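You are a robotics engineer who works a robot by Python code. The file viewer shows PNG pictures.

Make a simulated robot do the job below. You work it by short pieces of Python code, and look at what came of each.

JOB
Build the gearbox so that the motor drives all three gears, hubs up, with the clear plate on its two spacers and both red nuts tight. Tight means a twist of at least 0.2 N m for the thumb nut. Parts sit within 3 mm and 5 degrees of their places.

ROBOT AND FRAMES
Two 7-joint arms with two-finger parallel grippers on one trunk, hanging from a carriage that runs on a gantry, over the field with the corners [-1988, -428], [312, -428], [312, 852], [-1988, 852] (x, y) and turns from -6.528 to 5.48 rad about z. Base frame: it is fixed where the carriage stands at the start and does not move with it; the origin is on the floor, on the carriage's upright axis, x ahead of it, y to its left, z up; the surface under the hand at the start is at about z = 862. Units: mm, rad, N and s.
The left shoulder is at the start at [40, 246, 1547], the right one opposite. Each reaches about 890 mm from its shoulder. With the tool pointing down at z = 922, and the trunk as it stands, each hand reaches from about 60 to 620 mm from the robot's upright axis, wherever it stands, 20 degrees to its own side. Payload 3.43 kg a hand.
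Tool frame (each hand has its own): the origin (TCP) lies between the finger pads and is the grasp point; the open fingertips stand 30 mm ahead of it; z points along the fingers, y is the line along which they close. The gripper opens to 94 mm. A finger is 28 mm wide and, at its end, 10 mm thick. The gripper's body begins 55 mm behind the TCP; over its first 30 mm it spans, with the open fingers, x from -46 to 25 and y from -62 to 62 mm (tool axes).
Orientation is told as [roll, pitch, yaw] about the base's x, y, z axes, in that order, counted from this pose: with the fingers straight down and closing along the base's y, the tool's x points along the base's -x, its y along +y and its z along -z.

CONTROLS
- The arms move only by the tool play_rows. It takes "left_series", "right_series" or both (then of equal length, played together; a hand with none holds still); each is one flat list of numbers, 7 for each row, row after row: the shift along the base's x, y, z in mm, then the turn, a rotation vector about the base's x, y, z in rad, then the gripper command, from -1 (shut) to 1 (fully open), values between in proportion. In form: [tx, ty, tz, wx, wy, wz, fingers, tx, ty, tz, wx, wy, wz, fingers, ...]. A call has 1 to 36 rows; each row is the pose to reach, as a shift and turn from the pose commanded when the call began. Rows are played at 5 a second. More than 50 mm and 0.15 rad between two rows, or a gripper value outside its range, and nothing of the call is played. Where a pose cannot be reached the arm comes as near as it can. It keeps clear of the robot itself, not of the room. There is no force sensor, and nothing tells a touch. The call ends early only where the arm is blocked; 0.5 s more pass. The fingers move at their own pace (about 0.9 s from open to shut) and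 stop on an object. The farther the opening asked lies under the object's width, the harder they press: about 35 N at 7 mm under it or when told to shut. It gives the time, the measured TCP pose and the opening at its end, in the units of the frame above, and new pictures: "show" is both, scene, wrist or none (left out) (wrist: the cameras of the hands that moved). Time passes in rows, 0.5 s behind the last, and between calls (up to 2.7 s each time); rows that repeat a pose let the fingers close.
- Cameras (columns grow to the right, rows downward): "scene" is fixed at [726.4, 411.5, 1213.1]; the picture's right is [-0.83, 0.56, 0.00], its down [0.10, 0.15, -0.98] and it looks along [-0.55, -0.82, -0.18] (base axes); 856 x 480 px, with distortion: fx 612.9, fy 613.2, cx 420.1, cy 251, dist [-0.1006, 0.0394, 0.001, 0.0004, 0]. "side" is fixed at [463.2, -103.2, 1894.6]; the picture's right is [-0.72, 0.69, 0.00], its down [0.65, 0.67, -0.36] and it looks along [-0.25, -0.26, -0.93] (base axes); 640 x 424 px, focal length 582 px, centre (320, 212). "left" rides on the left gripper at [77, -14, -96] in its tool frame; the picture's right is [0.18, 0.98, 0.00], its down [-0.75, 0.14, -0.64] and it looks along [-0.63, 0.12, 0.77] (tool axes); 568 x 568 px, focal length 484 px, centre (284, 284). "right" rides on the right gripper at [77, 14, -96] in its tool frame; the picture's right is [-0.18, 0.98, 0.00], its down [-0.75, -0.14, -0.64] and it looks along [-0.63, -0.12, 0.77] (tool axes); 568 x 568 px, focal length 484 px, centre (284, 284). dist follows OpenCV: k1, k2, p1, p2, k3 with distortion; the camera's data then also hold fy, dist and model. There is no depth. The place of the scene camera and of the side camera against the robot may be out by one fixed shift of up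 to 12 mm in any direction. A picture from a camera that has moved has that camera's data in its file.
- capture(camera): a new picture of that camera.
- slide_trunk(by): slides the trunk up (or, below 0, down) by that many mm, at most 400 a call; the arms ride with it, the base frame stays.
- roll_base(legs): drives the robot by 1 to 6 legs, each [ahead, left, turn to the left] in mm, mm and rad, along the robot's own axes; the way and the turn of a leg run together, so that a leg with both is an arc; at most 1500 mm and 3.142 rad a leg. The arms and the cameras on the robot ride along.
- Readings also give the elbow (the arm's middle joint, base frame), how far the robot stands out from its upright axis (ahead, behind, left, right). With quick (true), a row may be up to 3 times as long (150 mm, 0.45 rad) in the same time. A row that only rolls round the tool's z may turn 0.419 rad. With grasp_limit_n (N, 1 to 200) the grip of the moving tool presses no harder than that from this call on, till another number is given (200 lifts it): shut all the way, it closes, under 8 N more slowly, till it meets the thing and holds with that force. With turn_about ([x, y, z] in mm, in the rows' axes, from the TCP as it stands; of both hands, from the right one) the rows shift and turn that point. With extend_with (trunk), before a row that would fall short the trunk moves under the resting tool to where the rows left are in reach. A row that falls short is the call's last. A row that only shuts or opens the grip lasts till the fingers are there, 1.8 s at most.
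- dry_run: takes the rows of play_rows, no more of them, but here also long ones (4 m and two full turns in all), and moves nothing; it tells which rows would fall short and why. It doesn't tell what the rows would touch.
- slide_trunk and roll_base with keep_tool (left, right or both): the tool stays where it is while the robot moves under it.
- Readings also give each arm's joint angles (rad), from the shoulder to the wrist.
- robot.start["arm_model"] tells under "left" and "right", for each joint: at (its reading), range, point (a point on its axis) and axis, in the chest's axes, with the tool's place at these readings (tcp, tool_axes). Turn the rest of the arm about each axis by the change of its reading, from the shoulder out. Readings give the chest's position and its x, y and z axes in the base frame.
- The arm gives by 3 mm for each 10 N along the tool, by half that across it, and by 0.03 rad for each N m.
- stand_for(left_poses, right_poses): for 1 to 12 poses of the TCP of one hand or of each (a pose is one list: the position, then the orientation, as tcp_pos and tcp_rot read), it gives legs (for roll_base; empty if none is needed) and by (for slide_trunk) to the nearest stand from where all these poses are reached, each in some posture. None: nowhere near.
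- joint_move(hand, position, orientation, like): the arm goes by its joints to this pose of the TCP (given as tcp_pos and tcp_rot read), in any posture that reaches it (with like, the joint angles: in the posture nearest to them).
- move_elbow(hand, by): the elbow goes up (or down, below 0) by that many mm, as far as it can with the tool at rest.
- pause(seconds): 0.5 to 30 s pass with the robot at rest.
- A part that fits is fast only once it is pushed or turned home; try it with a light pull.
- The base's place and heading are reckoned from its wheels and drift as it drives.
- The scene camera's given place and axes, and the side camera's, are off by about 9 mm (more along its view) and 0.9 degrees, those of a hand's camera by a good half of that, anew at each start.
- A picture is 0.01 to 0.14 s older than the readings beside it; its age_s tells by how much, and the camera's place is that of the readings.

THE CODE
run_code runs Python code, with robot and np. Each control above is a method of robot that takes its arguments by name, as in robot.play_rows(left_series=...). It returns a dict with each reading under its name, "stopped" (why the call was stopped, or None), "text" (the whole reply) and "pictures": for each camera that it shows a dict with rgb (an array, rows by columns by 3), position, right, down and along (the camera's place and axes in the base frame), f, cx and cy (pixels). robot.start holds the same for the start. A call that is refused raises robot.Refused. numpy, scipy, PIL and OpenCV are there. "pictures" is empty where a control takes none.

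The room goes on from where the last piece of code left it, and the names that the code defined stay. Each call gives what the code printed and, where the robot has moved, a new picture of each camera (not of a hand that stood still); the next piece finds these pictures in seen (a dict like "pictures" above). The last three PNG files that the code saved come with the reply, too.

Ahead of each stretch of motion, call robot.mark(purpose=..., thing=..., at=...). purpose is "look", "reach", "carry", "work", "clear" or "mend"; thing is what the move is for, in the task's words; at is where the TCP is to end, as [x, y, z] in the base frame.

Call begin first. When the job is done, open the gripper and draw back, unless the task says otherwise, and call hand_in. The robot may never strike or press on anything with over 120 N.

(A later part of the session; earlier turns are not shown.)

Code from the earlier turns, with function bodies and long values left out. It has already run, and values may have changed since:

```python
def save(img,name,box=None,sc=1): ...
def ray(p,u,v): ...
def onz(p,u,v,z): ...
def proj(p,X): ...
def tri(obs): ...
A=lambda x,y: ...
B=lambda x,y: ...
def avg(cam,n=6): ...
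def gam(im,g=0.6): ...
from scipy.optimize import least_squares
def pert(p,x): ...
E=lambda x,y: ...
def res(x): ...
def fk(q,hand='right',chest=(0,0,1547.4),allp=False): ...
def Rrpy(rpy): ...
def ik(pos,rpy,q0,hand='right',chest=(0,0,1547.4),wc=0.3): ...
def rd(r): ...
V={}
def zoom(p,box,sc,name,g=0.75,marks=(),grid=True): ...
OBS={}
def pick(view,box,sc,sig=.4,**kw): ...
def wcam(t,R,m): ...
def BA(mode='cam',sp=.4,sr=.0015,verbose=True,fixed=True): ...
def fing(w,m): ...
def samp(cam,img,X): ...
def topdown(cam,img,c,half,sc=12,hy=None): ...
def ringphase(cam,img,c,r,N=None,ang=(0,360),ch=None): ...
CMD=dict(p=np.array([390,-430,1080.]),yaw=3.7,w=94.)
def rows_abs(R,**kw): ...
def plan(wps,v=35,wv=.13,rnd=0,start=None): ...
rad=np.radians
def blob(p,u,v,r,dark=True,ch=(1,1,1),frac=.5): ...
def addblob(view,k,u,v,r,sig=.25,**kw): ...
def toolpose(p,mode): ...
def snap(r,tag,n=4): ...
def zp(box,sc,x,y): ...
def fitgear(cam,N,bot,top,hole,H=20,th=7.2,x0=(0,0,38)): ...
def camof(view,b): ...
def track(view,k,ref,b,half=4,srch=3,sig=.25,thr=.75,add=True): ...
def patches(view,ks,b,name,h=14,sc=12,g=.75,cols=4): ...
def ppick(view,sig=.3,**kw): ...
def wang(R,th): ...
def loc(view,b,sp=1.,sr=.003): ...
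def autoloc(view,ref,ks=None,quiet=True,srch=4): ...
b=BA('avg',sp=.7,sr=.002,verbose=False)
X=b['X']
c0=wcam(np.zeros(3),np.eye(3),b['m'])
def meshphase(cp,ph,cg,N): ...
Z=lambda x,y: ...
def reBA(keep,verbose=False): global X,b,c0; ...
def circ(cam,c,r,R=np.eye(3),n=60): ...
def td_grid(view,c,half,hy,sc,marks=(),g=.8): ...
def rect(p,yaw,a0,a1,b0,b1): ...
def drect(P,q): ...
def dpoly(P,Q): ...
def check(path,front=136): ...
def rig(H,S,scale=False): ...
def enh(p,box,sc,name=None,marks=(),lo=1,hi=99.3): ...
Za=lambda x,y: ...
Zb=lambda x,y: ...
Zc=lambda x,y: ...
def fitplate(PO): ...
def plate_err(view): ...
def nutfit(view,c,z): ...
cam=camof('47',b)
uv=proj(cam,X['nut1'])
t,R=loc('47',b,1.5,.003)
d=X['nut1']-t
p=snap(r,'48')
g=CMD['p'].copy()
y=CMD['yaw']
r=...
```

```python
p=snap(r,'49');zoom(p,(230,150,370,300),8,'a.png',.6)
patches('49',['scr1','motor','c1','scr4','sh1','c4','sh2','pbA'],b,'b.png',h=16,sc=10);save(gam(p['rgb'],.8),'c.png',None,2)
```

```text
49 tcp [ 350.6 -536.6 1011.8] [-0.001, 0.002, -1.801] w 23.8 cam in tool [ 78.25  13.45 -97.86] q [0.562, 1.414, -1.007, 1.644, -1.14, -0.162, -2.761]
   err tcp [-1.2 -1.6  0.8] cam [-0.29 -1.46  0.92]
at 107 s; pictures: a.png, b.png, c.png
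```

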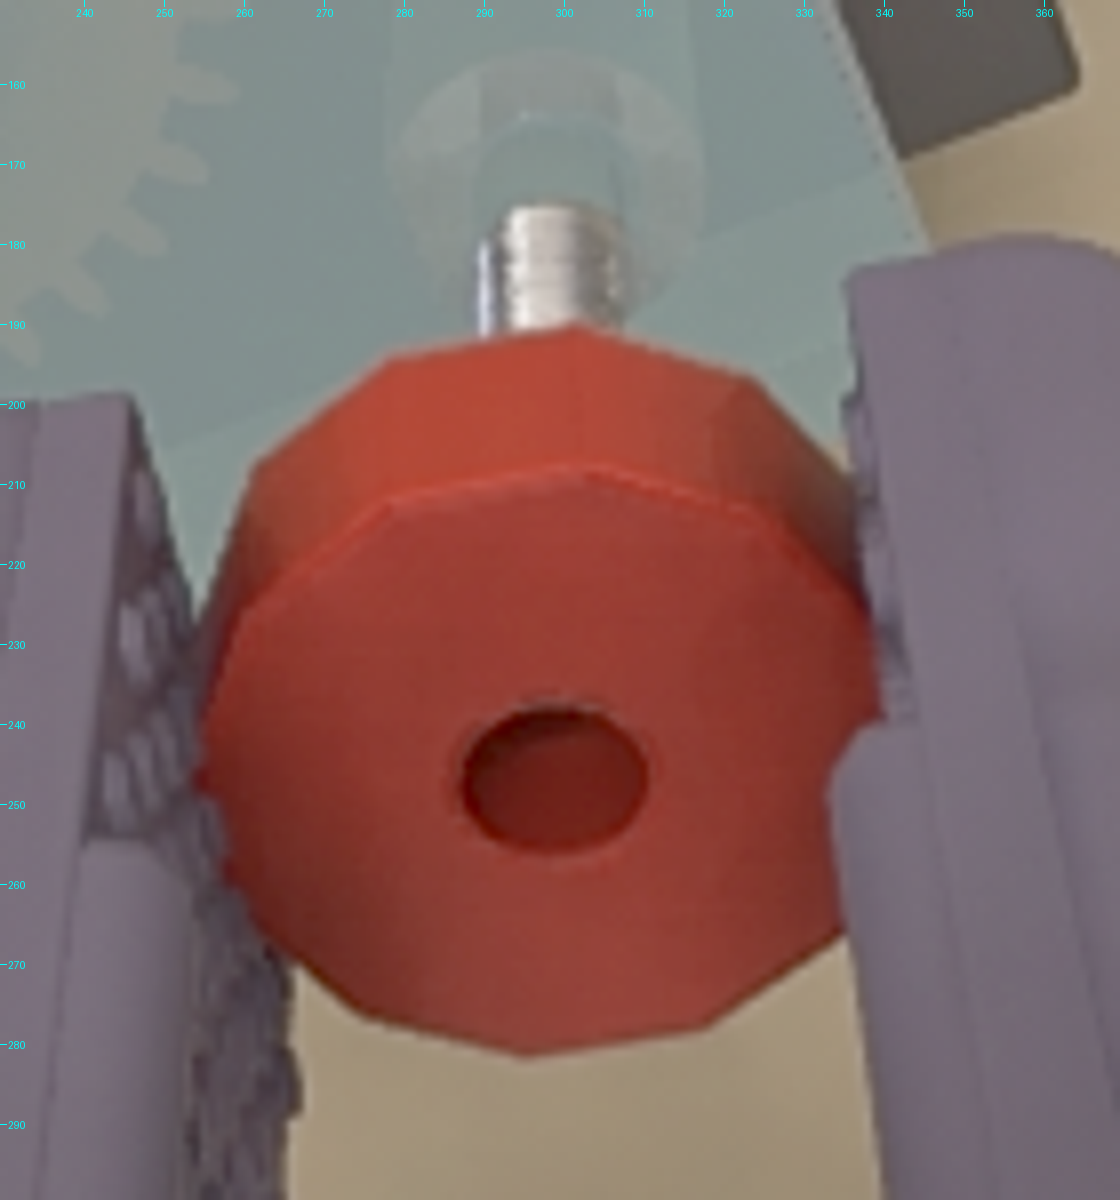

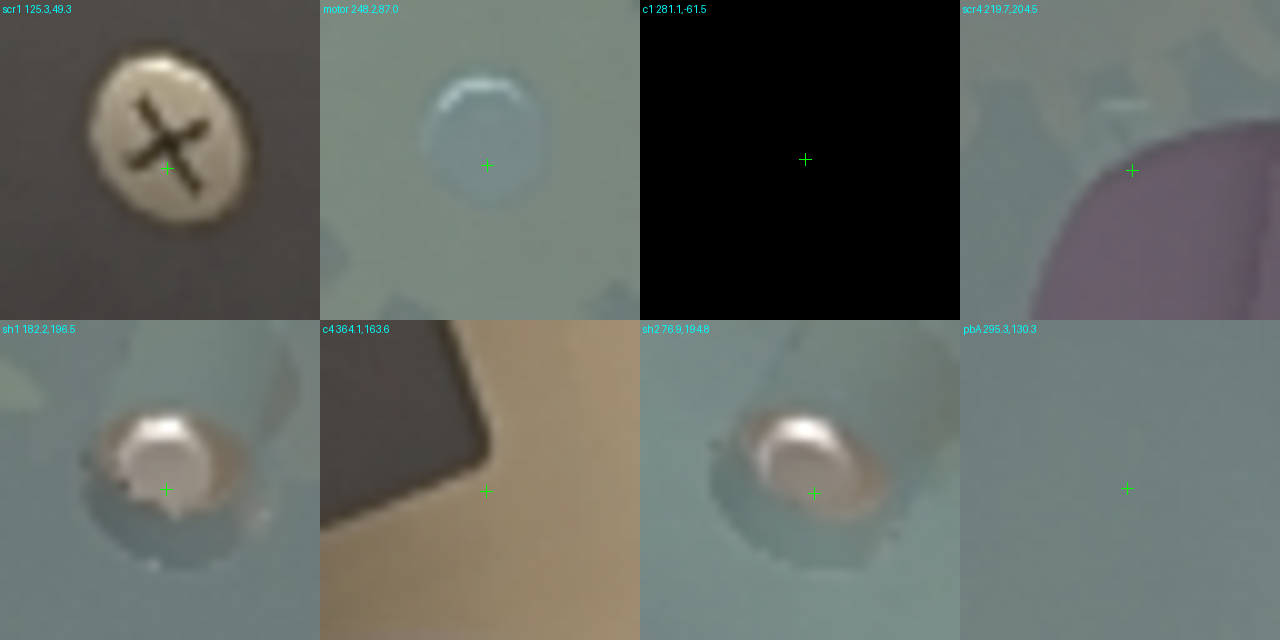

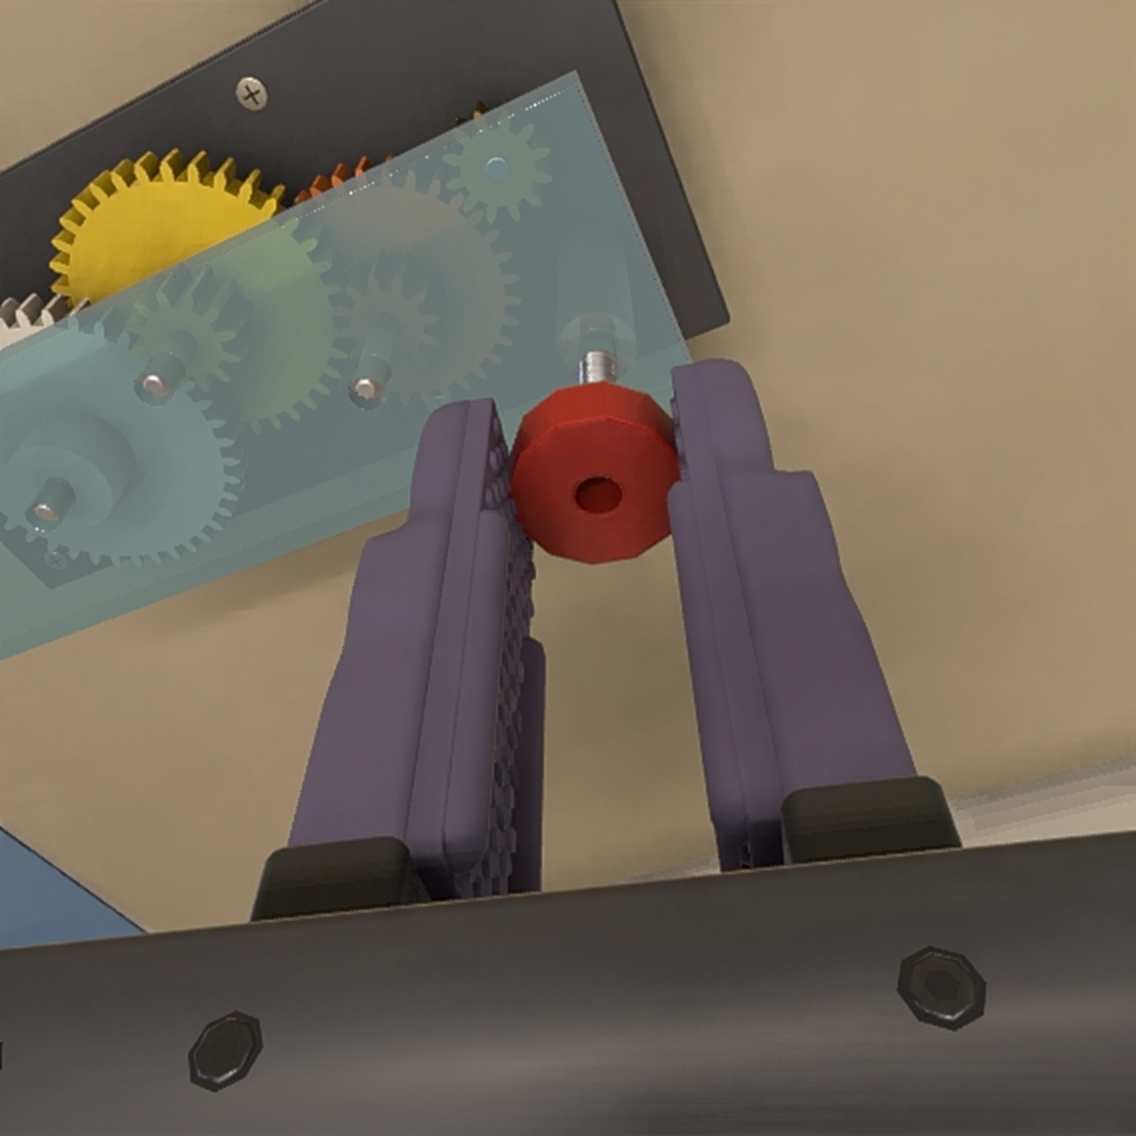

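```python
ppick('49',scr1=(168,145),motor=(485,142),sh1=(166,476),sh2=(806,473));ppick('49',sig=.5,c4=(494,460));pick('49',(0,0),2,sig=.6,sh3=(45,513))
t,R=loc('49',b,2,.003)
Z=lambda x,y:zp((230,150),8,x,y)
def fitnut(top,bot,hole,rc=None,z0=None):
    def P(x):
        f=lambda i,h:x[:3]+[x[4]*np.cos(x[3]+i*np.pi/6),x[4]*np.sin(x[3]+i*np.pi/6),h]
        return np.array([f(i,0) for i in top]+[f(i,x[5]) for i in bot]+[x[:3]])
    ob=np.array(list(top.values())+list(bot.values())+[hole])
    o=least_squares(lambda x:np.r_[((proj(c0,P(x))-ob)/.4).ravel(),(x[4]-rc)/.08,(x[2]-z0)/.7],[0,0,20,.2,12.9,10]);x=o.x
    print('nut top',x[:3],'phase',np.degrees(x[3]),'rc,h',x[4:],'rms',np.sqrt((o.fun[:-2]**2).mean())*.4);return x
GN=fitnut({-2:Z(240,628),-1:Z(391,503),0:Z(584,467),1:Z(762,514),5:Z(707,1028),6:Z(526,1057),7:Z(360,1017)},{-2:Z(255,466),-1:Z(388,360),0:Z(577,325),1:Z(751,377)},Z(555,781),12.9,20.7)
holeN=Z(555,781);GNb=GN[:3]+[0,0,15.8]
gb=t+R@GNb;d=X['postA']-gb;print(gb,d)
```

```text
loc 49 [ 350.79 -537.23 1011.76] tcp-cmd [-1.01 -2.23  0.76] rms 1.12 n 6
nut top [ 0.68 -0.04 20.76] phase 13.62270722788394 rc,h [12.89  9.61] rms 0.457803426552521
[ 350.85 -536.54  975.2 ] [ 0.96  0.92 -5.34]
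at 107 s; pictures: none, as the robot has not moved
```

```python
c=CMD['p']+[d[0],d[1],-3.5];y=CMD['yaw']
r=rows_abs([[*(c+[0,0,1.5]),y,0],[*c,y,0]])
p=snap(r,'50');t,R=autoloc('50','49',['scr1','motor','sh1','sh2','c4']);d=X['postA']-(t+R@GNb);print(d)
if np.abs(d[:2]).max()<1.3:
    c=CMD['p']+[d[0]*.8,d[1]*.8,0]
    r=rows_abs([[*(c+[0,0,k]),y,0] for k in(d[2]*.5,d[2]-1,d[2]-2.5,d[2]-4)])
    p=snap(r,'51');t,R=autoloc('51','50');print(X['postA']-(t+R@GNb),blob(p,*holeN,17,ch=(1,0,0)),holeN)
zoom(p,(230,150,370,300),6,'a.png',.6)
```

```text
t 107.9 cmd [ 352.76 -534.08 1007.5 ] 257.0 err [ 0.24 -1.22 -0.1 ] [-0.001, 0.002, -0.003] w 23.8 stopped None q [0.562, 1.401, -1.009, 1.632, -1.138, -0.168, -2.763]
50 tcp [ 353.  -535.3 1007.4] [-0.001, 0.002, -1.801] w 23.8 cam in tool [ 77.65  13.08 -99.76] q [0.562, 1.401, -1.009, 1.632, -1.138, -0.168, -2.763]
   err tcp [ 0.24 -1.22 -0.1 ] cam [ 0.45 -1.47  1.91]
loc 50 [ 352.71 -535.65 1008.  ] tcp-cmd [-0.05 -1.57  0.5 ] rms 1.99 n 5
drop ['c4']
loc 50 [ 352.72 -535.56 1007.89] tcp-cmd [-0.04 -1.48  0.39] rms 1.30 n 4
  used ['scr1', 'motor', 'sh1', 'sh2']
[-1.01 -0.8  -1.46]
t 109.1 cmd [ 351.94 -534.72 1002.04] 257.0 err [-0.04 -0.78  3.26] [-0.001, 0.002, -0.005] w 23.8 stopped None q [0.555, 1.398, -1.012, 1.627, -1.129, -0.169, -2.766]
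51 tcp [ 351.9 -535.5 1005.3] [-0.001, 0.002, -1.803] w 23.8 cam in tool [ 77.81  13.1  -95.16] q [0.555, 1.398, -1.012, 1.627, -1.129, -0.169, -2.766]
   err tcp [-0.04 -0.78  3.26] cam [ 0.15 -1.01  0.8 ]
loc 51 [ 351.88 -535.55 1003.9 ] tcp-cmd [-0.06 -0.83  1.86] rms 1.24 n 4
  used ['scr1', 'motor', 'sh1', 'sh2']
[-0.14 -0.8   2.53] (np.float64(298.24), np.float64(246.57), np.float64(21.44)) (298.875, 247.125)
at 109 s; pictures: scene, right, side, a.png
```

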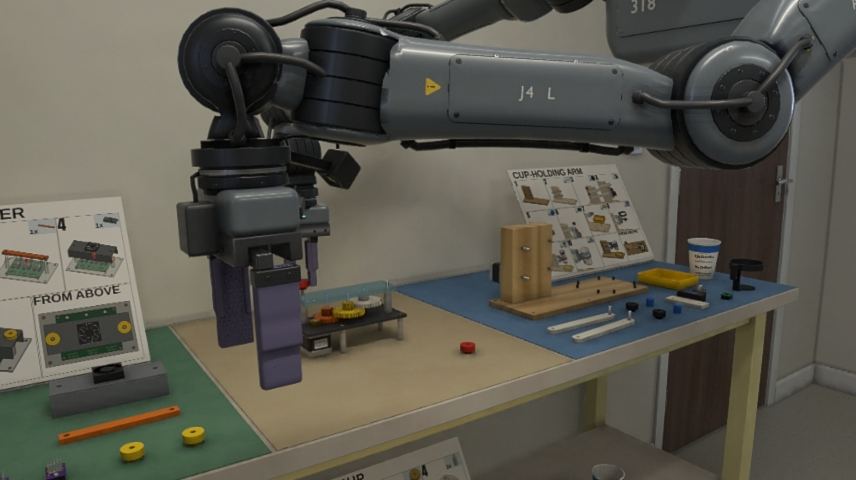

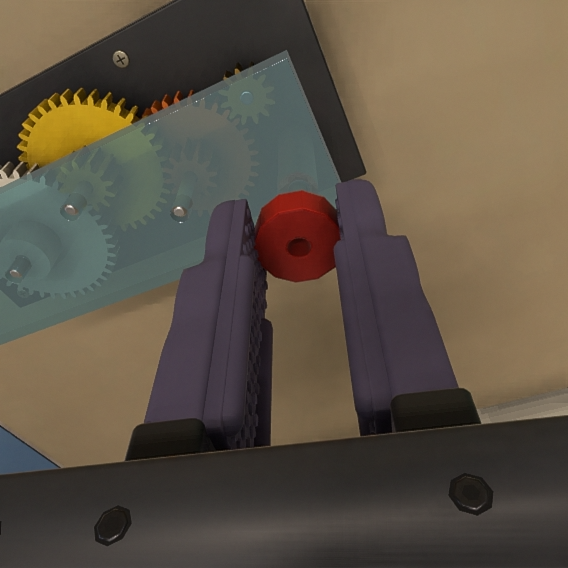

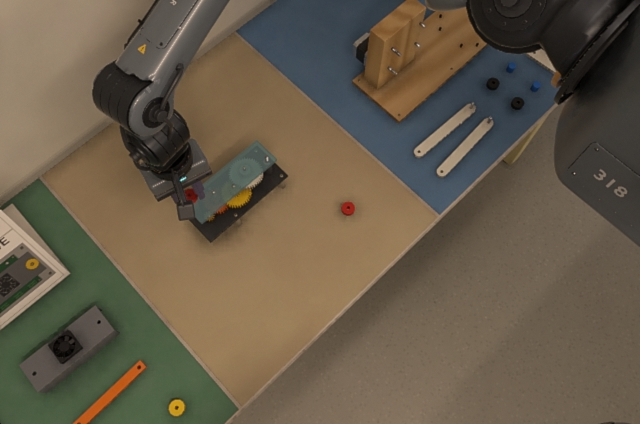

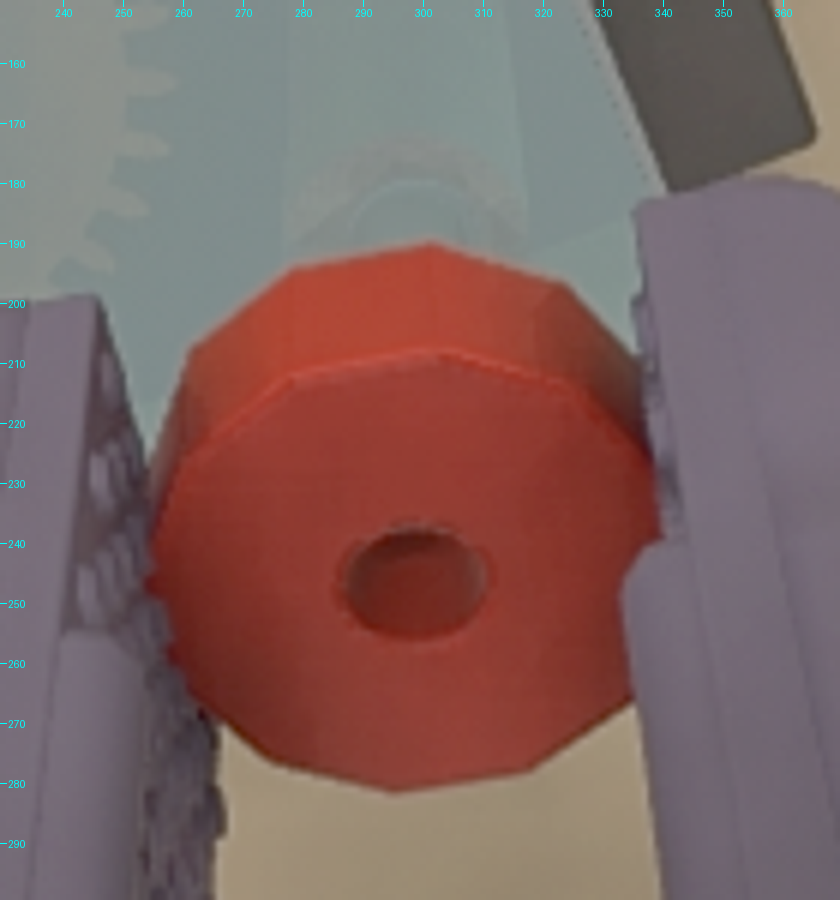

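```python
def roll_rows(y1,dz=0,w=None,step=.41):
    y0=CMD['yaw'];n=int(np.ceil(abs(y1-y0)/step+.9));vel=np.ones(n);vel[0]=vel[-1]=.55;ss=np.cumsum(vel)/vel.sum()
    return [[*(CMD['p']+[0,0,dz*k]),y0+(y1-y0)*k,CMD['w'] if w is None else w] for k in ss]
robot.mark(purpose='work',thing='red nut',at=CMD['p'].tolist())
YA,YB=rad(263.3),rad(-66.7)
try:
    r=rows_abs(roll_rows(YB,-.9))
except robot.Refused as e:
    print('refused',e);r=rows_abs(roll_rows(YB))
p=snap(r,'52');zoom(p,(230,150,370,300),6,'a.png',.6)
patches('52',['scr1','motor','c1','scr4','sh1','c4','sh2','sh3'],b,'b.png',h=16,sc=10)
```

```text
t 112.5 cmd [ 351.94 -534.72 1001.14] -66.7 err [-0.44 -2.08  0.66] [0.003, 0.002, -0.002] w 23.8 stopped None q [0.309, 1.356, -0.703, 1.611, -1.19, -0.216, 2.84]
52 tcp [ 351.5 -536.8 1001.8] [0.003, 0.002, -1.166] w 23.8 cam in tool [ 78.59  13.86 -97.5 ] q [0.309, 1.356, -0.703, 1.611, -1.19, -0.216, 2.84]
   err tcp [-0.44 -2.08  0.66] cam [-0.42 -1.79  0.43]
at 113 s; pictures: scene, right, side, a.png, b.png
```

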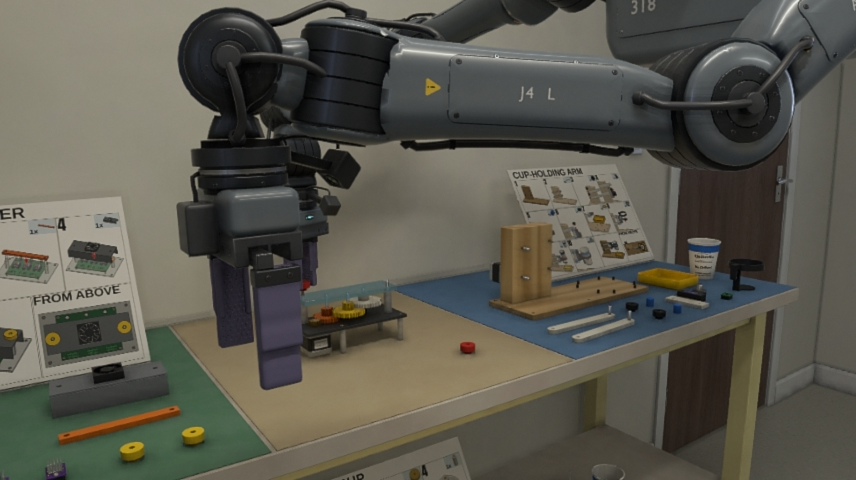

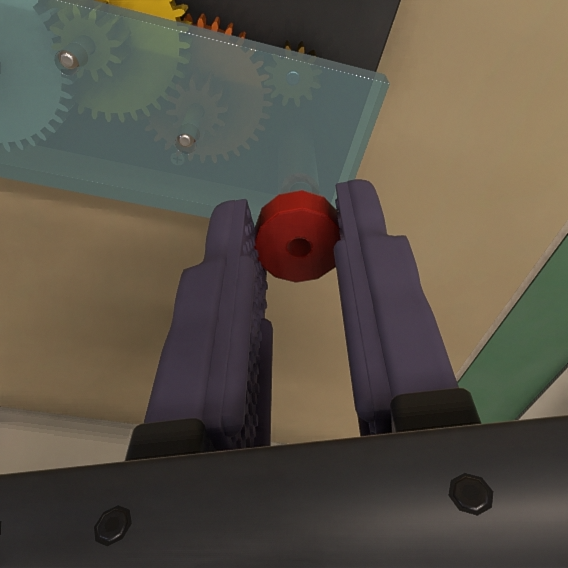

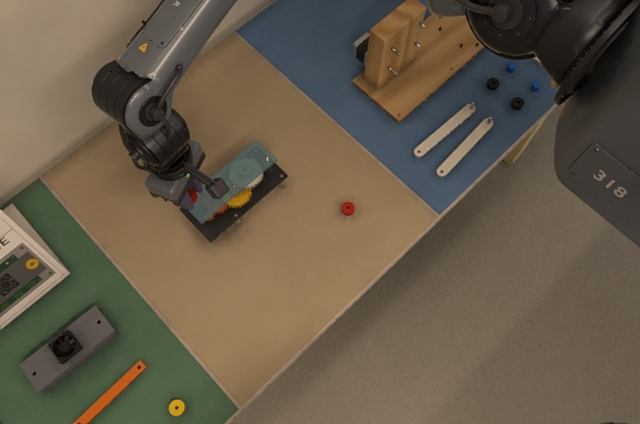

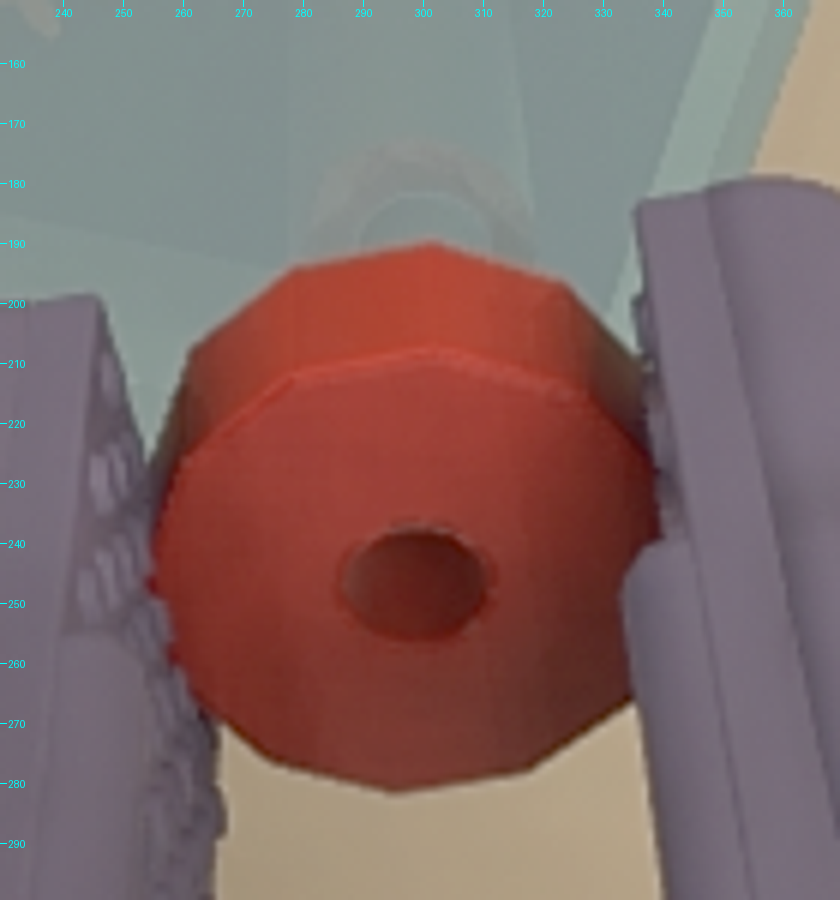

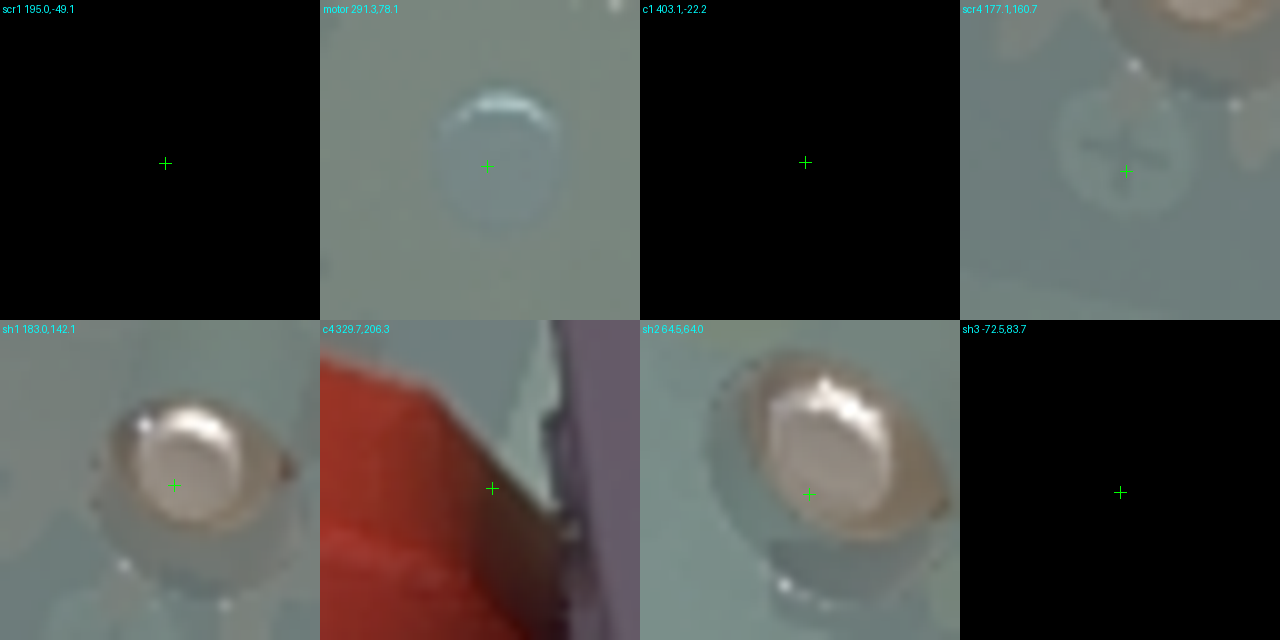

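```python
ppick('52',motor=(499,166),scr4=(1124,153),sh1=(189,475),sh2=(829,464))
t,R=loc('52',b,2,.003);print(X['postA']-(t+R@GNb))
for v in('49','51','52'): print(v,{k:np.round(proj(b['cams'][v],X[k])-OBS[v][k][:2],2).tolist() for k in OBS[v]})
```

```text
loc 52 [ 351.33 -536.48 1002.01] tcp-cmd [-0.61 -1.76  0.87] rms 0.57 n 4
[0.69 0.22 4.42]
49 {'scr1': [-0.32, -0.03], 'motor': [0.3, 0.01], 'sh1': [-0.14, -0.6], 'sh2': [0.37, 0.11], 'c4': [-0.21, 1.27], 'sh3': [-0.23, 0.23]}
51 {'scr1': [-0.45, -0.03], 'motor': [0.55, 0.19], 'sh1': [-0.18, -0.4], 'sh2': [0.17, 0.11]}
52 {'motor': [0.1, -0.07], 'scr4': [0.07, 0.24], 'sh1': [-0.17, -0.32], 'sh2': [0.02, 0.14]}
at 113 s; pictures: none, as the robot has not moved
```

```python
def stroke(dz,xy=None,y1=None,zadj=0):
    c=CMD['p'].copy()
    rows_abs([[*c,CMD['yaw'],34]])
    Rr=roll_rows(YA)
    if xy is not None:
        for i,x in enumerate(Rr): k=(i+1)/len(Rr);x[0]=c[0]+(xy[0]-c[0])*k;x[1]=c[1]+(xy[1]-c[1])*k;x[2]=c[2]+zadj*k
    Rr.append([*Rr[-1][:4],0])
    r=rows_abs(Rr)
    if not 22<r['right_gripper_width']<25: print('odd grip');return r
    return rows_abs(roll_rows(YB if y1 is None else y1,dz))
r=stroke(-1.4,xy=(352.1,-534.2))
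def nutnow(view):
    p=V[view];hb=blob(p,*holeN,17,ch=(1,0,0));t,R=b['tp'][view];cam=b['cams'][view]
    o,dd=ray(cam,*hb[:2]);k=((X[POST][:2]-o[:2])@dd[:2])/(dd[:2]@dd[:2]);top=o+dd*k
    print('hole px',hb,'nut top by post axis',top,'in tool',R.T@(top-t));return top
POST='postA'
p=snap(r,'53');t,R=autoloc('53','52');nutnow('52');nutnow('53');zoom(p,(230,150,370,300),6,'a.png',.6)
```

```text
t 113.3 cmd [ 351.94 -534.72 1001.14] -66.7 err [-0.44 -2.18  0.56] [0.003, 0.002, 0.0] w 34.1 stopped None q [0.309, 1.356, -0.703, 1.611, -1.19, -0.216, 2.838]
t 117.2 cmd [ 352.1  -534.2  1001.14] 263.3 err [-0.5  -1.2   0.06] [0.001, -0.003, 0.002] w 24.7 stopped None q [0.564, 1.396, -1.025, 1.627, -1.124, -0.175, -2.883]
t 120.6 cmd [ 352.1  -534.2   999.74] -66.7 err [-0.6  -2.3   1.16] [0.001, -0.003, -0.005] w 24.7 stopped None q [0.276, 1.351, -0.661, 1.614, -1.199, -0.23, 2.841]
53 tcp [ 351.5 -536.5 1000.9] [0.001, -0.003, -1.169] w 24.7 cam in tool [ 78.78  14.24 -95.92] q [0.276, 1.351, -0.661, 1.614, -1.199, -0.23, 2.841]
   err tcp [-0.6  -2.3   1.16] cam [ 0.09 -1.75 -0.53]
loc 53 [ 351.73 -536.05 1000.16] tcp-cmd [-0.37 -1.85  0.42] rms 1.06 n 3
  used ['motor', 'sh1', 'sh2']
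hole px (np.float64(300.28), np.float64(247.64), np.float64(21.43)) nut top by post axis [ 351.46 -535.72  981.55] in tool [ 0.65  0.37 20.46]
hole px (np.float64(299.52), np.float64(239.93), np.float64(21.06)) nut top by post axis [ 351.88 -535.6   975.6 ] in tool [ 0.45  0.22 24.56]
at 121 s; pictures: scene, side, a.png
```

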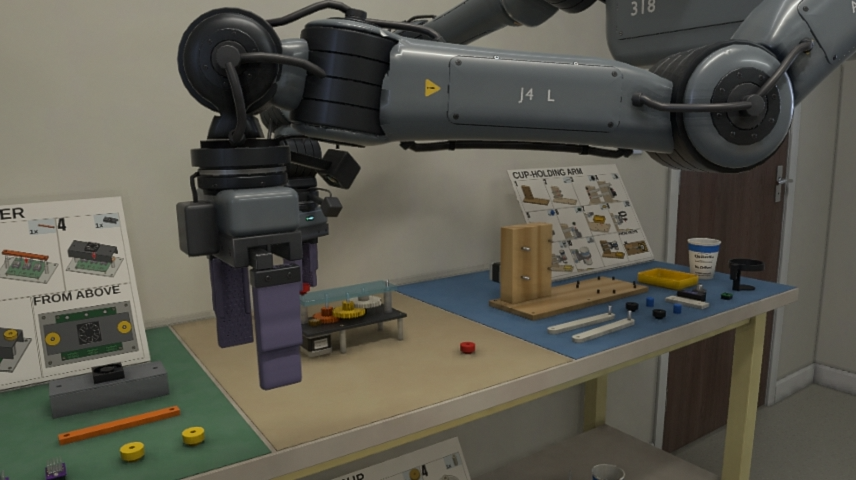

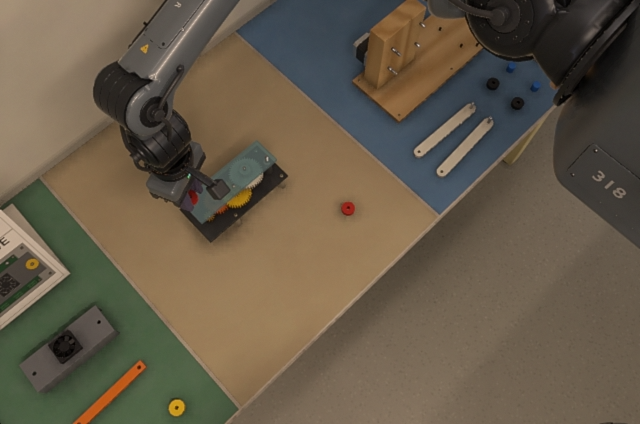

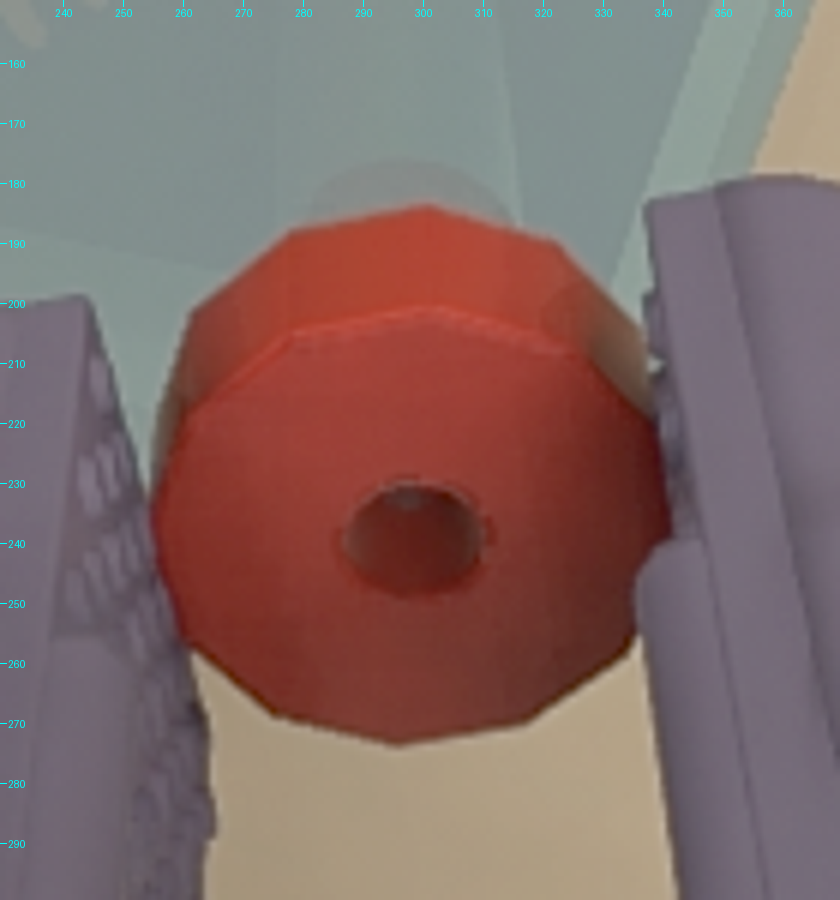

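```python
def nutphase(p,z):
    """phase of the nut's flats in the tool frame from the far outline"""
    hb=blob(p,299,244,19,ch=(1,0,0));c=onz(c0,*hb[:2],z);a=np.radians(np.arange(125,236,1.));rr=np.arange(10,15.5,.04)
    P=np.stack([c[0]+rr[None]*np.cos(a)[:,None],c[1]+rr[None]*np.sin(a)[:,None],np.zeros((len(a),len(rr)))+z],-1)
    v=samp(c0,p['rgb'],P);red=(v[...,0]-v[...,1])/(v[...,0]+5);e=np.array([rr[np.argmax(x<.5*(x[:15].mean()+x[-15:].mean()))] for x in red])
    f=lambda x:x[0]/np.cos(((a-x[1]+np.pi/12)%(np.pi/6))-np.pi/12)+x[2]*np.cos(a)+x[3]*np.sin(a)-e
    o=min((least_squares(f,[12.4,q,0,0],loss='soft_l1',f_scale=.05) for q in np.arange(0,.52,.1)),key=lambda o:o.cost)
    return round((np.degrees(o.x[1])+15)%30-15,1),hb[:2]
for v,z in[('49',20.7),('52',20.7),('53',24.5)]: print(v,nutphase(V[v],z))
def regrip(zadj,lim,xy=None):
    c=CMD['p'].copy();xy=c[:2] if xy is None else xy
    rows_abs([[*c,CMD['yaw'],34]])
    Rr=roll_rows(YA)
    for i,x in enumerate(Rr): k=(i+1)/len(Rr);x[0]=c[0]+(xy[0]-c[0])*k;x[1]=c[1]+(xy[1]-c[1])*k;x[2]=c[2]+zadj*k
    Rr.append([*Rr[-1][:4],0])
    return rows_abs(Rr,grasp_limit_n=lim)
def yawerr(r): return (r['right_tcp_rot'][2]-CMD['yaw']+np.pi)%(2*np.pi)-np.pi
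def turn_checked(parts,tag,dzper=-1.0,z=21):
    for i,dg in enumerate(parts):
        r=rows_abs(roll_rows(CMD['yaw']-rad(dg),dzper*dg/360));p=snap(r,f'{tag}_{i}',n=2);ph=nutphase(p,z);print('   phase',ph,'yawerr %.3f'%yawerr(r))
        if yawerr(r)>.009 or abs(ph[0]-PH0)>4 or r['stopped']: print('SEATED?');break
    return r,p
r=regrip(-3.6,22);p=snap(r,'54');PH0=nutphase(p,21)[0];print(nutphase(p,21))
r,p=turn_checked([110,110,110],'55');zoom(p,(230,150,370,300),6,'a.png',.6)
```

```text
49 (np.float64(-0.9), (np.float64(298.42), np.float64(246.71)))
52 (np.float64(4.3), (np.float64(303.42), np.float64(249.3)))
53 (np.float64(0.6), (np.float64(300.49), np.float64(240.65)))
t 121.4 cmd [ 352.1  -534.2   999.74] -66.7 err [-1.2  -0.6   0.46] [-0.001, 0.002, -0.004] w 33.9 stopped None q [0.281, 1.347, -0.661, 1.609, -1.208, -0.227, 2.84]
t 125.8 cmd [ 352.1  -534.2   996.14] 263.3 err [ 0.2  -0.1   1.06] [0.003, -0.001, 0.001] w 24.2 stopped None q [0.585, 1.395, -1.058, 1.623, -1.11, -0.171, -2.882]
54 tcp [ 352.3 -534.3  997.2] [0.003, -0.001, -1.687] w 24.2 cam in tool [ 77.14  13.32 -96.34] q [0.585, 1.395, -1.058, 1.623, -1.11, -0.171, -2.882]
   err tcp [ 0.2  -0.1   1.06] cam [ 0.37 -0.93 -0.35]
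(np.float64(-1.2), (np.float64(298.92), np.float64(247.78)))
t 127.4 cmd [ 352.1  -534.2   995.84] 153.3 err [-0.4  -1.9   1.16] [0.003, 0.003, -0.002] w 24.2 stopped None q [0.527, 1.381, -0.986, 1.609, -1.126, -0.185, -0.972]
55_0 tcp [ 351.7 -536.1  997. ] [0.003, 0.003, 2.674] w 24.2 cam in tool [ 77.09  13.72 -96.93] q [0.527, 1.381, -0.986, 1.609, -1.126, -0.185, -0.972]
   err tcp [-0.4  -1.9   1.16] cam [ 0.24 -2.61  0.63]
   phase (np.float64(-1.3), (np.float64(298.86), np.float64(248.74))) yawerr -0.002
t 129.0 cmd [ 352.1  -534.2   995.53] 43.3 err [-1.4  -0.9   0.37] [0.001, -0.001, -0.002] w 24.3 stopped None q [0.398, 1.363, -0.829, 1.604, -1.154, -0.204, 0.93]
55_1 tcp [ 350.7 -535.1  995.9] [0.001, -0.001, 0.754] w 24.3 cam in tool [ 75.55  14.21 -98.16] q [0.398, 1.363, -0.829, 1.604, -1.154, -0.204, 0.93]
   err tcp [-1.4  -0.9   0.37] cam [ 0.53 -0.73  0.82]
   phase (np.float64(0.5), (np.float64(299.7), np.float64(248.11))) yawerr -0.002
t 130.7 cmd [ 352.1  -534.2   995.22] -66.7 err [-0.3   0.    1.18] [0.0, 0.0, -0.005] w 24.3 stopped None q [0.264, 1.328, -0.644, 1.593, -1.203, -0.241, 2.827]
55_2 tcp [ 351.8 -534.2  996.4] [0.0, 0.0, -1.169] w 24.3 cam in tool [ 76.49  13.81 -98.8 ] q [0.264, 1.328, -0.644, 1.593, -1.203, -0.241, 2.827]
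   err tcp [-0.3   0.    1.18] cam [ 0.58 -1.65  2.26]
   phase (np.float64(3.4), (np.float64(302.43), np.float64(249.76))) yawerr -0.005
SEATED?
at 131 s; pictures: scene, right, side, a.png
```

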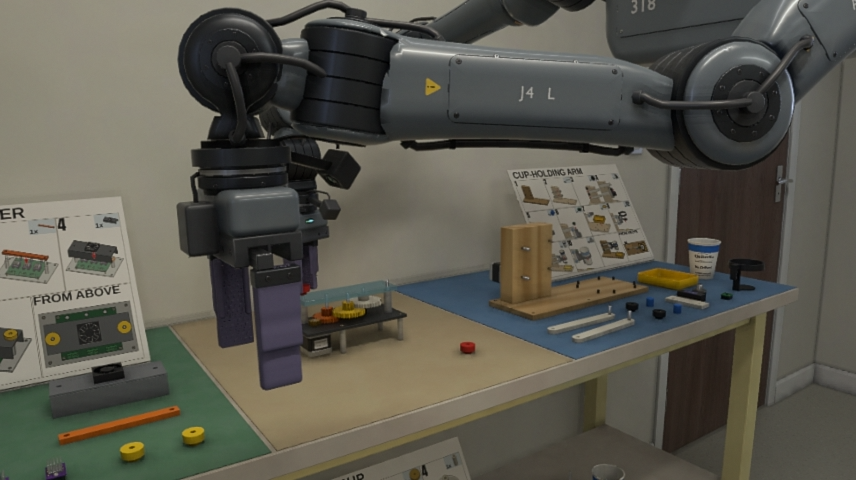

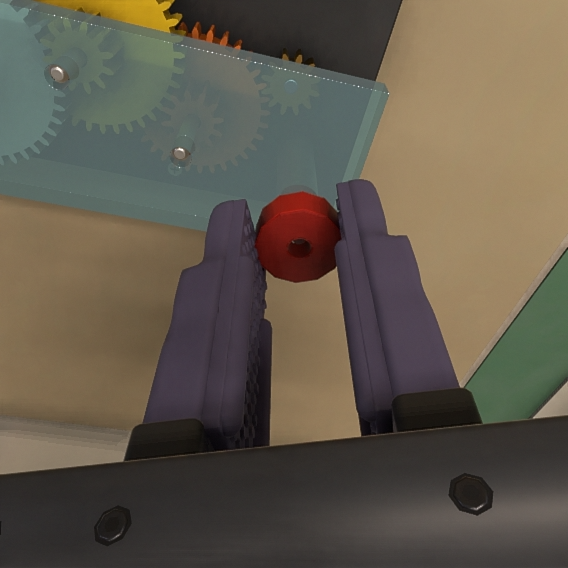

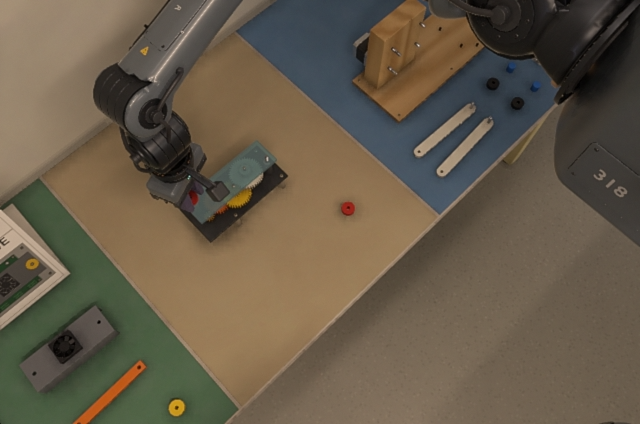

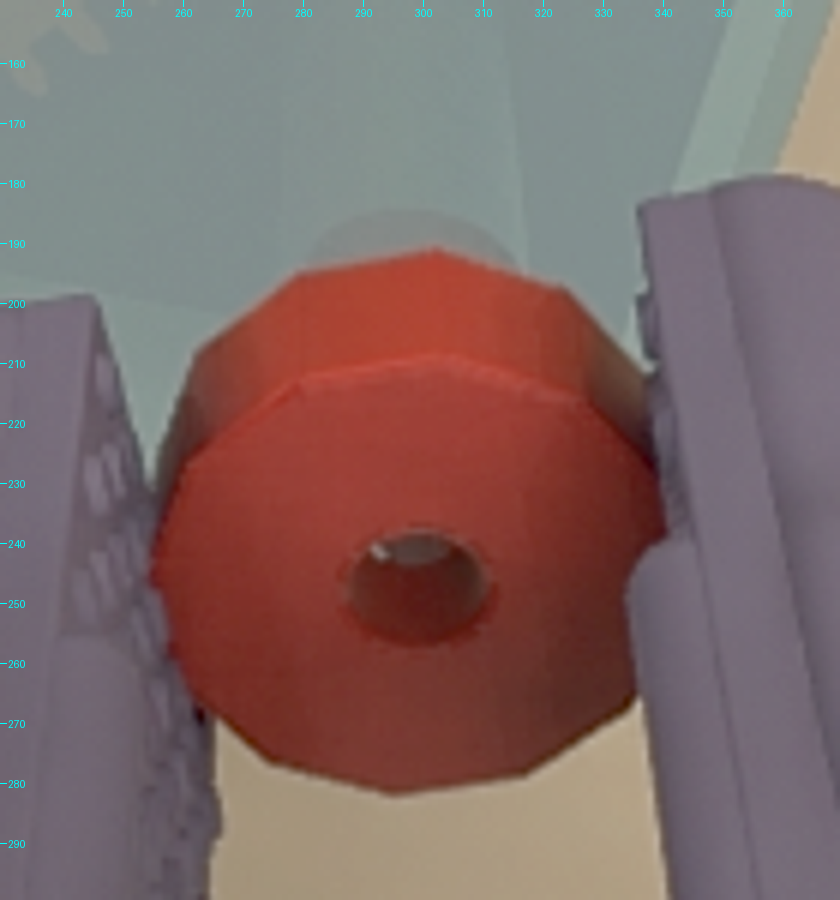

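```python
def nutphase(p,z=21):
    a=np.radians(np.arange(128,233,1.));rr=np.arange(8,17,.04);c=np.array([.6,0,z])
    for it in range(2):
        P=np.stack([c[0]+rr[None]*np.cos(a)[:,None],c[1]+rr[None]*np.sin(a)[:,None],np.zeros((len(a),len(rr)))+z],-1)
        v=samp(c0,p['rgb'],P);red=(v[...,0]-v[...,1])/(v[...,0]+5);e=np.array([rr[np.argmax(x<.5*(x[:15].mean()+x[-15:].mean()))] for x in red])
        f=lambda x:12.42/np.cos(((a-x[0]+np.pi/12)%(np.pi/6))-np.pi/12)+x[1]*np.cos(a)+x[2]*np.sin(a)-e
        o=min((least_squares(f,[q,0,0],loss='soft_l1',f_scale=.05) for q in np.arange(0,.52,.1)),key=lambda o:o.cost)
        c=c+[o.x[1],0,0]
    return round(float((np.degrees(o.x[0])+15)%30-15),1),round(float(c[0]),2)
for v in('49','52','54','55_0','55_1','55_2'): print(v,nutphase(V[v]))
r=regrip(0,22);p=snap(r,'56');PH0=nutphase(p,21)[0];print(nutphase(p,21))
r,p=turn_checked([160,85,85],'57');zoom(p,(230,150,370,300),6,'a.png',.6)
```

```text
49 (-0.5, 0.43)
52 (-0.6, 0.5)
54 (-1.1, 0.12)
55_0 (-0.7, -0.02)
55_1 (-0.5, 0.13)
55_2 (0.1, 0.32)
t 131.4 cmd [ 352.1  -534.2   995.22] -66.7 err [-0.4  -0.6  -0.72] [0.0, 0.002, 0.001] w 33.9 stopped None q [0.264, 1.326, -0.646, 1.592, -1.201, -0.243, 2.819]
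t 135.8 cmd [ 352.1  -534.2   995.22] 263.3 err [-0.3  -1.    1.08] [0.001, 0.002, -0.0] w 24.2 stopped None q [0.59, 1.389, -1.073, 1.611, -1.098, -0.168, -2.889]
56 tcp [ 351.8 -535.2  996.3] [0.001, 0.002, -1.688] w 24.2 cam in tool [ 77.47  13.35 -96.93] q [0.59, 1.389, -1.073, 1.611, -1.098, -0.168, -2.889]
   err tcp [-0.3  -1.    1.08] cam [ 0.44 -1.69  0.29]
(-0.3, -0.05)
t 137.9 cmd [ 352.1  -534.2   994.78] 103.3 err [-0.3  -1.4   1.02] [0.005, -0.004, -0.004] w 23.3 stopped None q [0.419, 1.358, -0.852, 1.592, -1.154, -0.199, -0.119]
57_0 tcp [ 351.8 -535.6  995.8] [0.005, -0.004, 1.799] w 23.3 cam in tool [ 74.49  14.9  -97.33] q [0.419, 1.358, -0.852, 1.592, -1.154, -0.199, -0.119]
   err tcp [-0.3  -1.4   1.02] cam [-0.74 -0.09  0.61]
   phase (-5.8, 0.66) yawerr -0.004
SEATED?
at 138 s; pictures: scene, right, side, a.png
```

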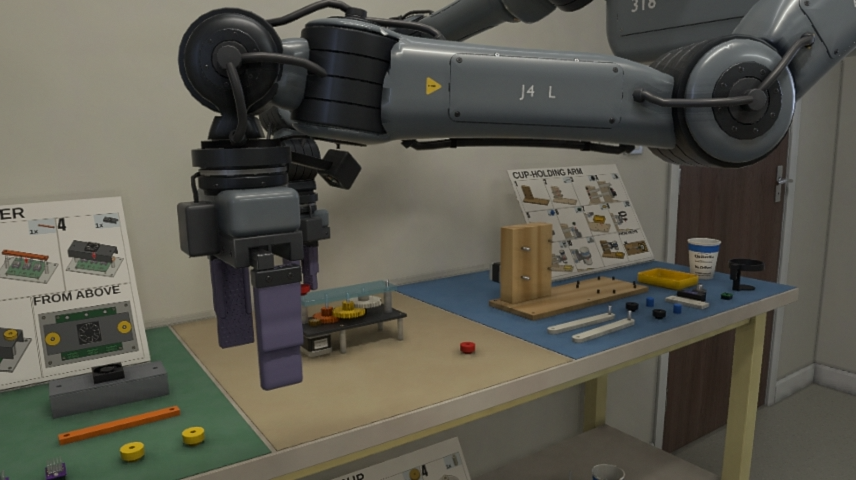

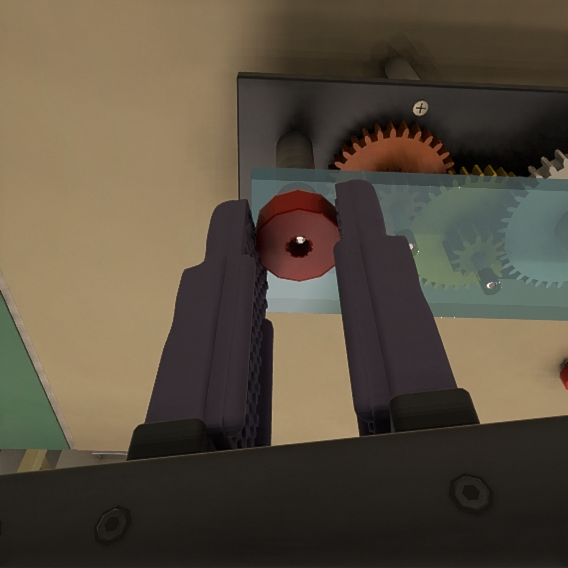

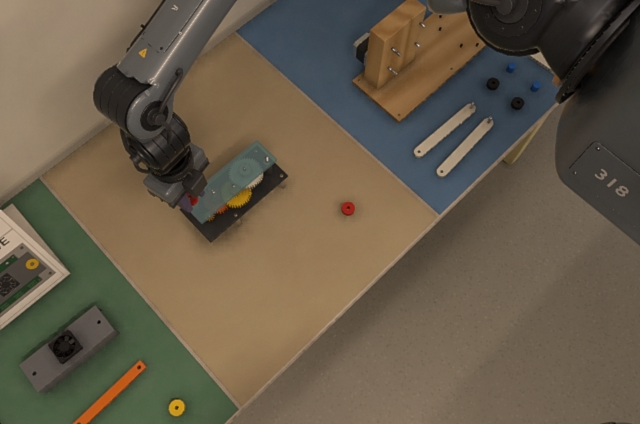

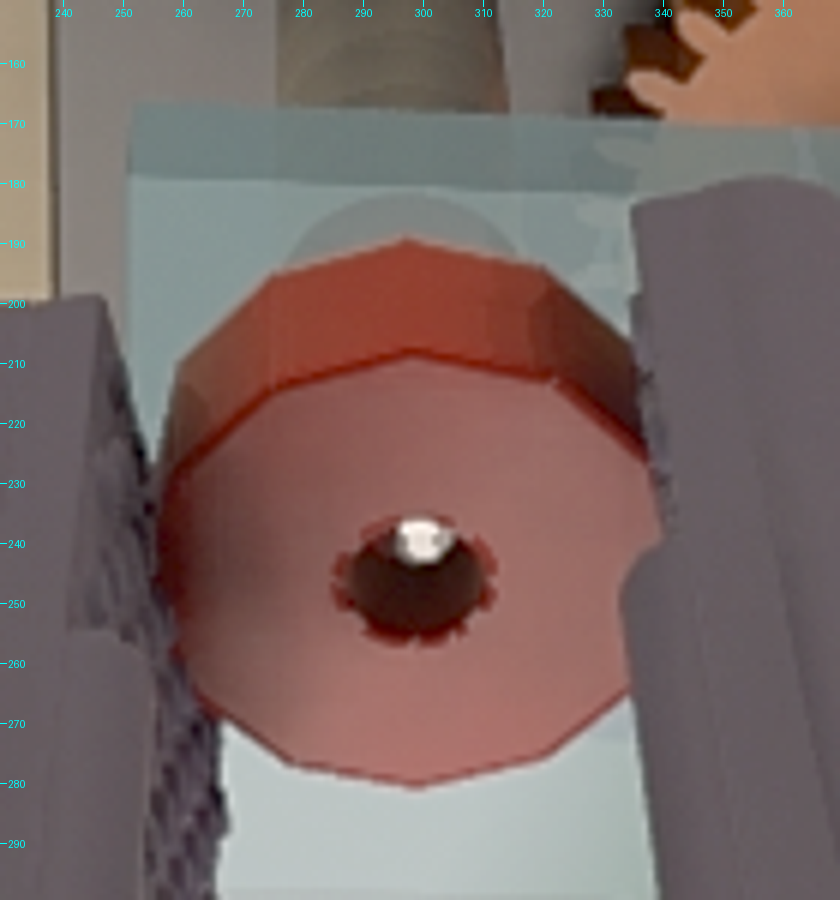

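```python
p=snap(r,'58',n=5)
track('58','scr4','39',b,half=3.5,srch=4);track('58','nut2','24',b,half=6,srch=4,add=False)
patches('58',['scr4','c4','sh2','sh1'],b,'b.png',h=16,sc=10)
for v in('54','55_0','55_1','55_2','56','57_0'): print(v,V[v]['q'][6],round(np.degrees(V[v]['cyaw']),1),nutphase(V[v]),V[v]['w'])
save(np.hstack([enh(V[v],(275,222,325,270),9) for v in('55_2','56','58')]),'c.png')
```

```text
58 tcp [ 351.8 -535.6  995.8] [0.005, -0.004, 1.799] w 23.3 cam in tool [ 74.49  14.9  -97.33] q [0.419, 1.358, -0.852, 1.592, -1.154, -0.199, -0.119]
   err tcp [-0.3  -1.4   1.02] cam [-0.74 -0.09  0.61]
58 scr4 [420.13 107.66] ncc 0.98 shift [-0.2  0.5] 
58 nut2 [585.69 377.78] ncc 0.25 shift [ 1.9 -2.3] REJECTED
54 -2.882 263.3 (-1.1, 0.12) 24.2
55_0 -0.972 153.3 (-0.7, -0.02) 24.2
55_1 0.93 43.3 (-0.5, 0.13) 24.3
55_2 2.827 -66.7 (0.1, 0.32) 24.3
56 -2.889 263.3 (-0.3, -0.05) 24.2
57_0 -0.119 103.3 (-5.8, 0.66) 23.3
at 138 s; pictures: b.png, t.png, c.png
```

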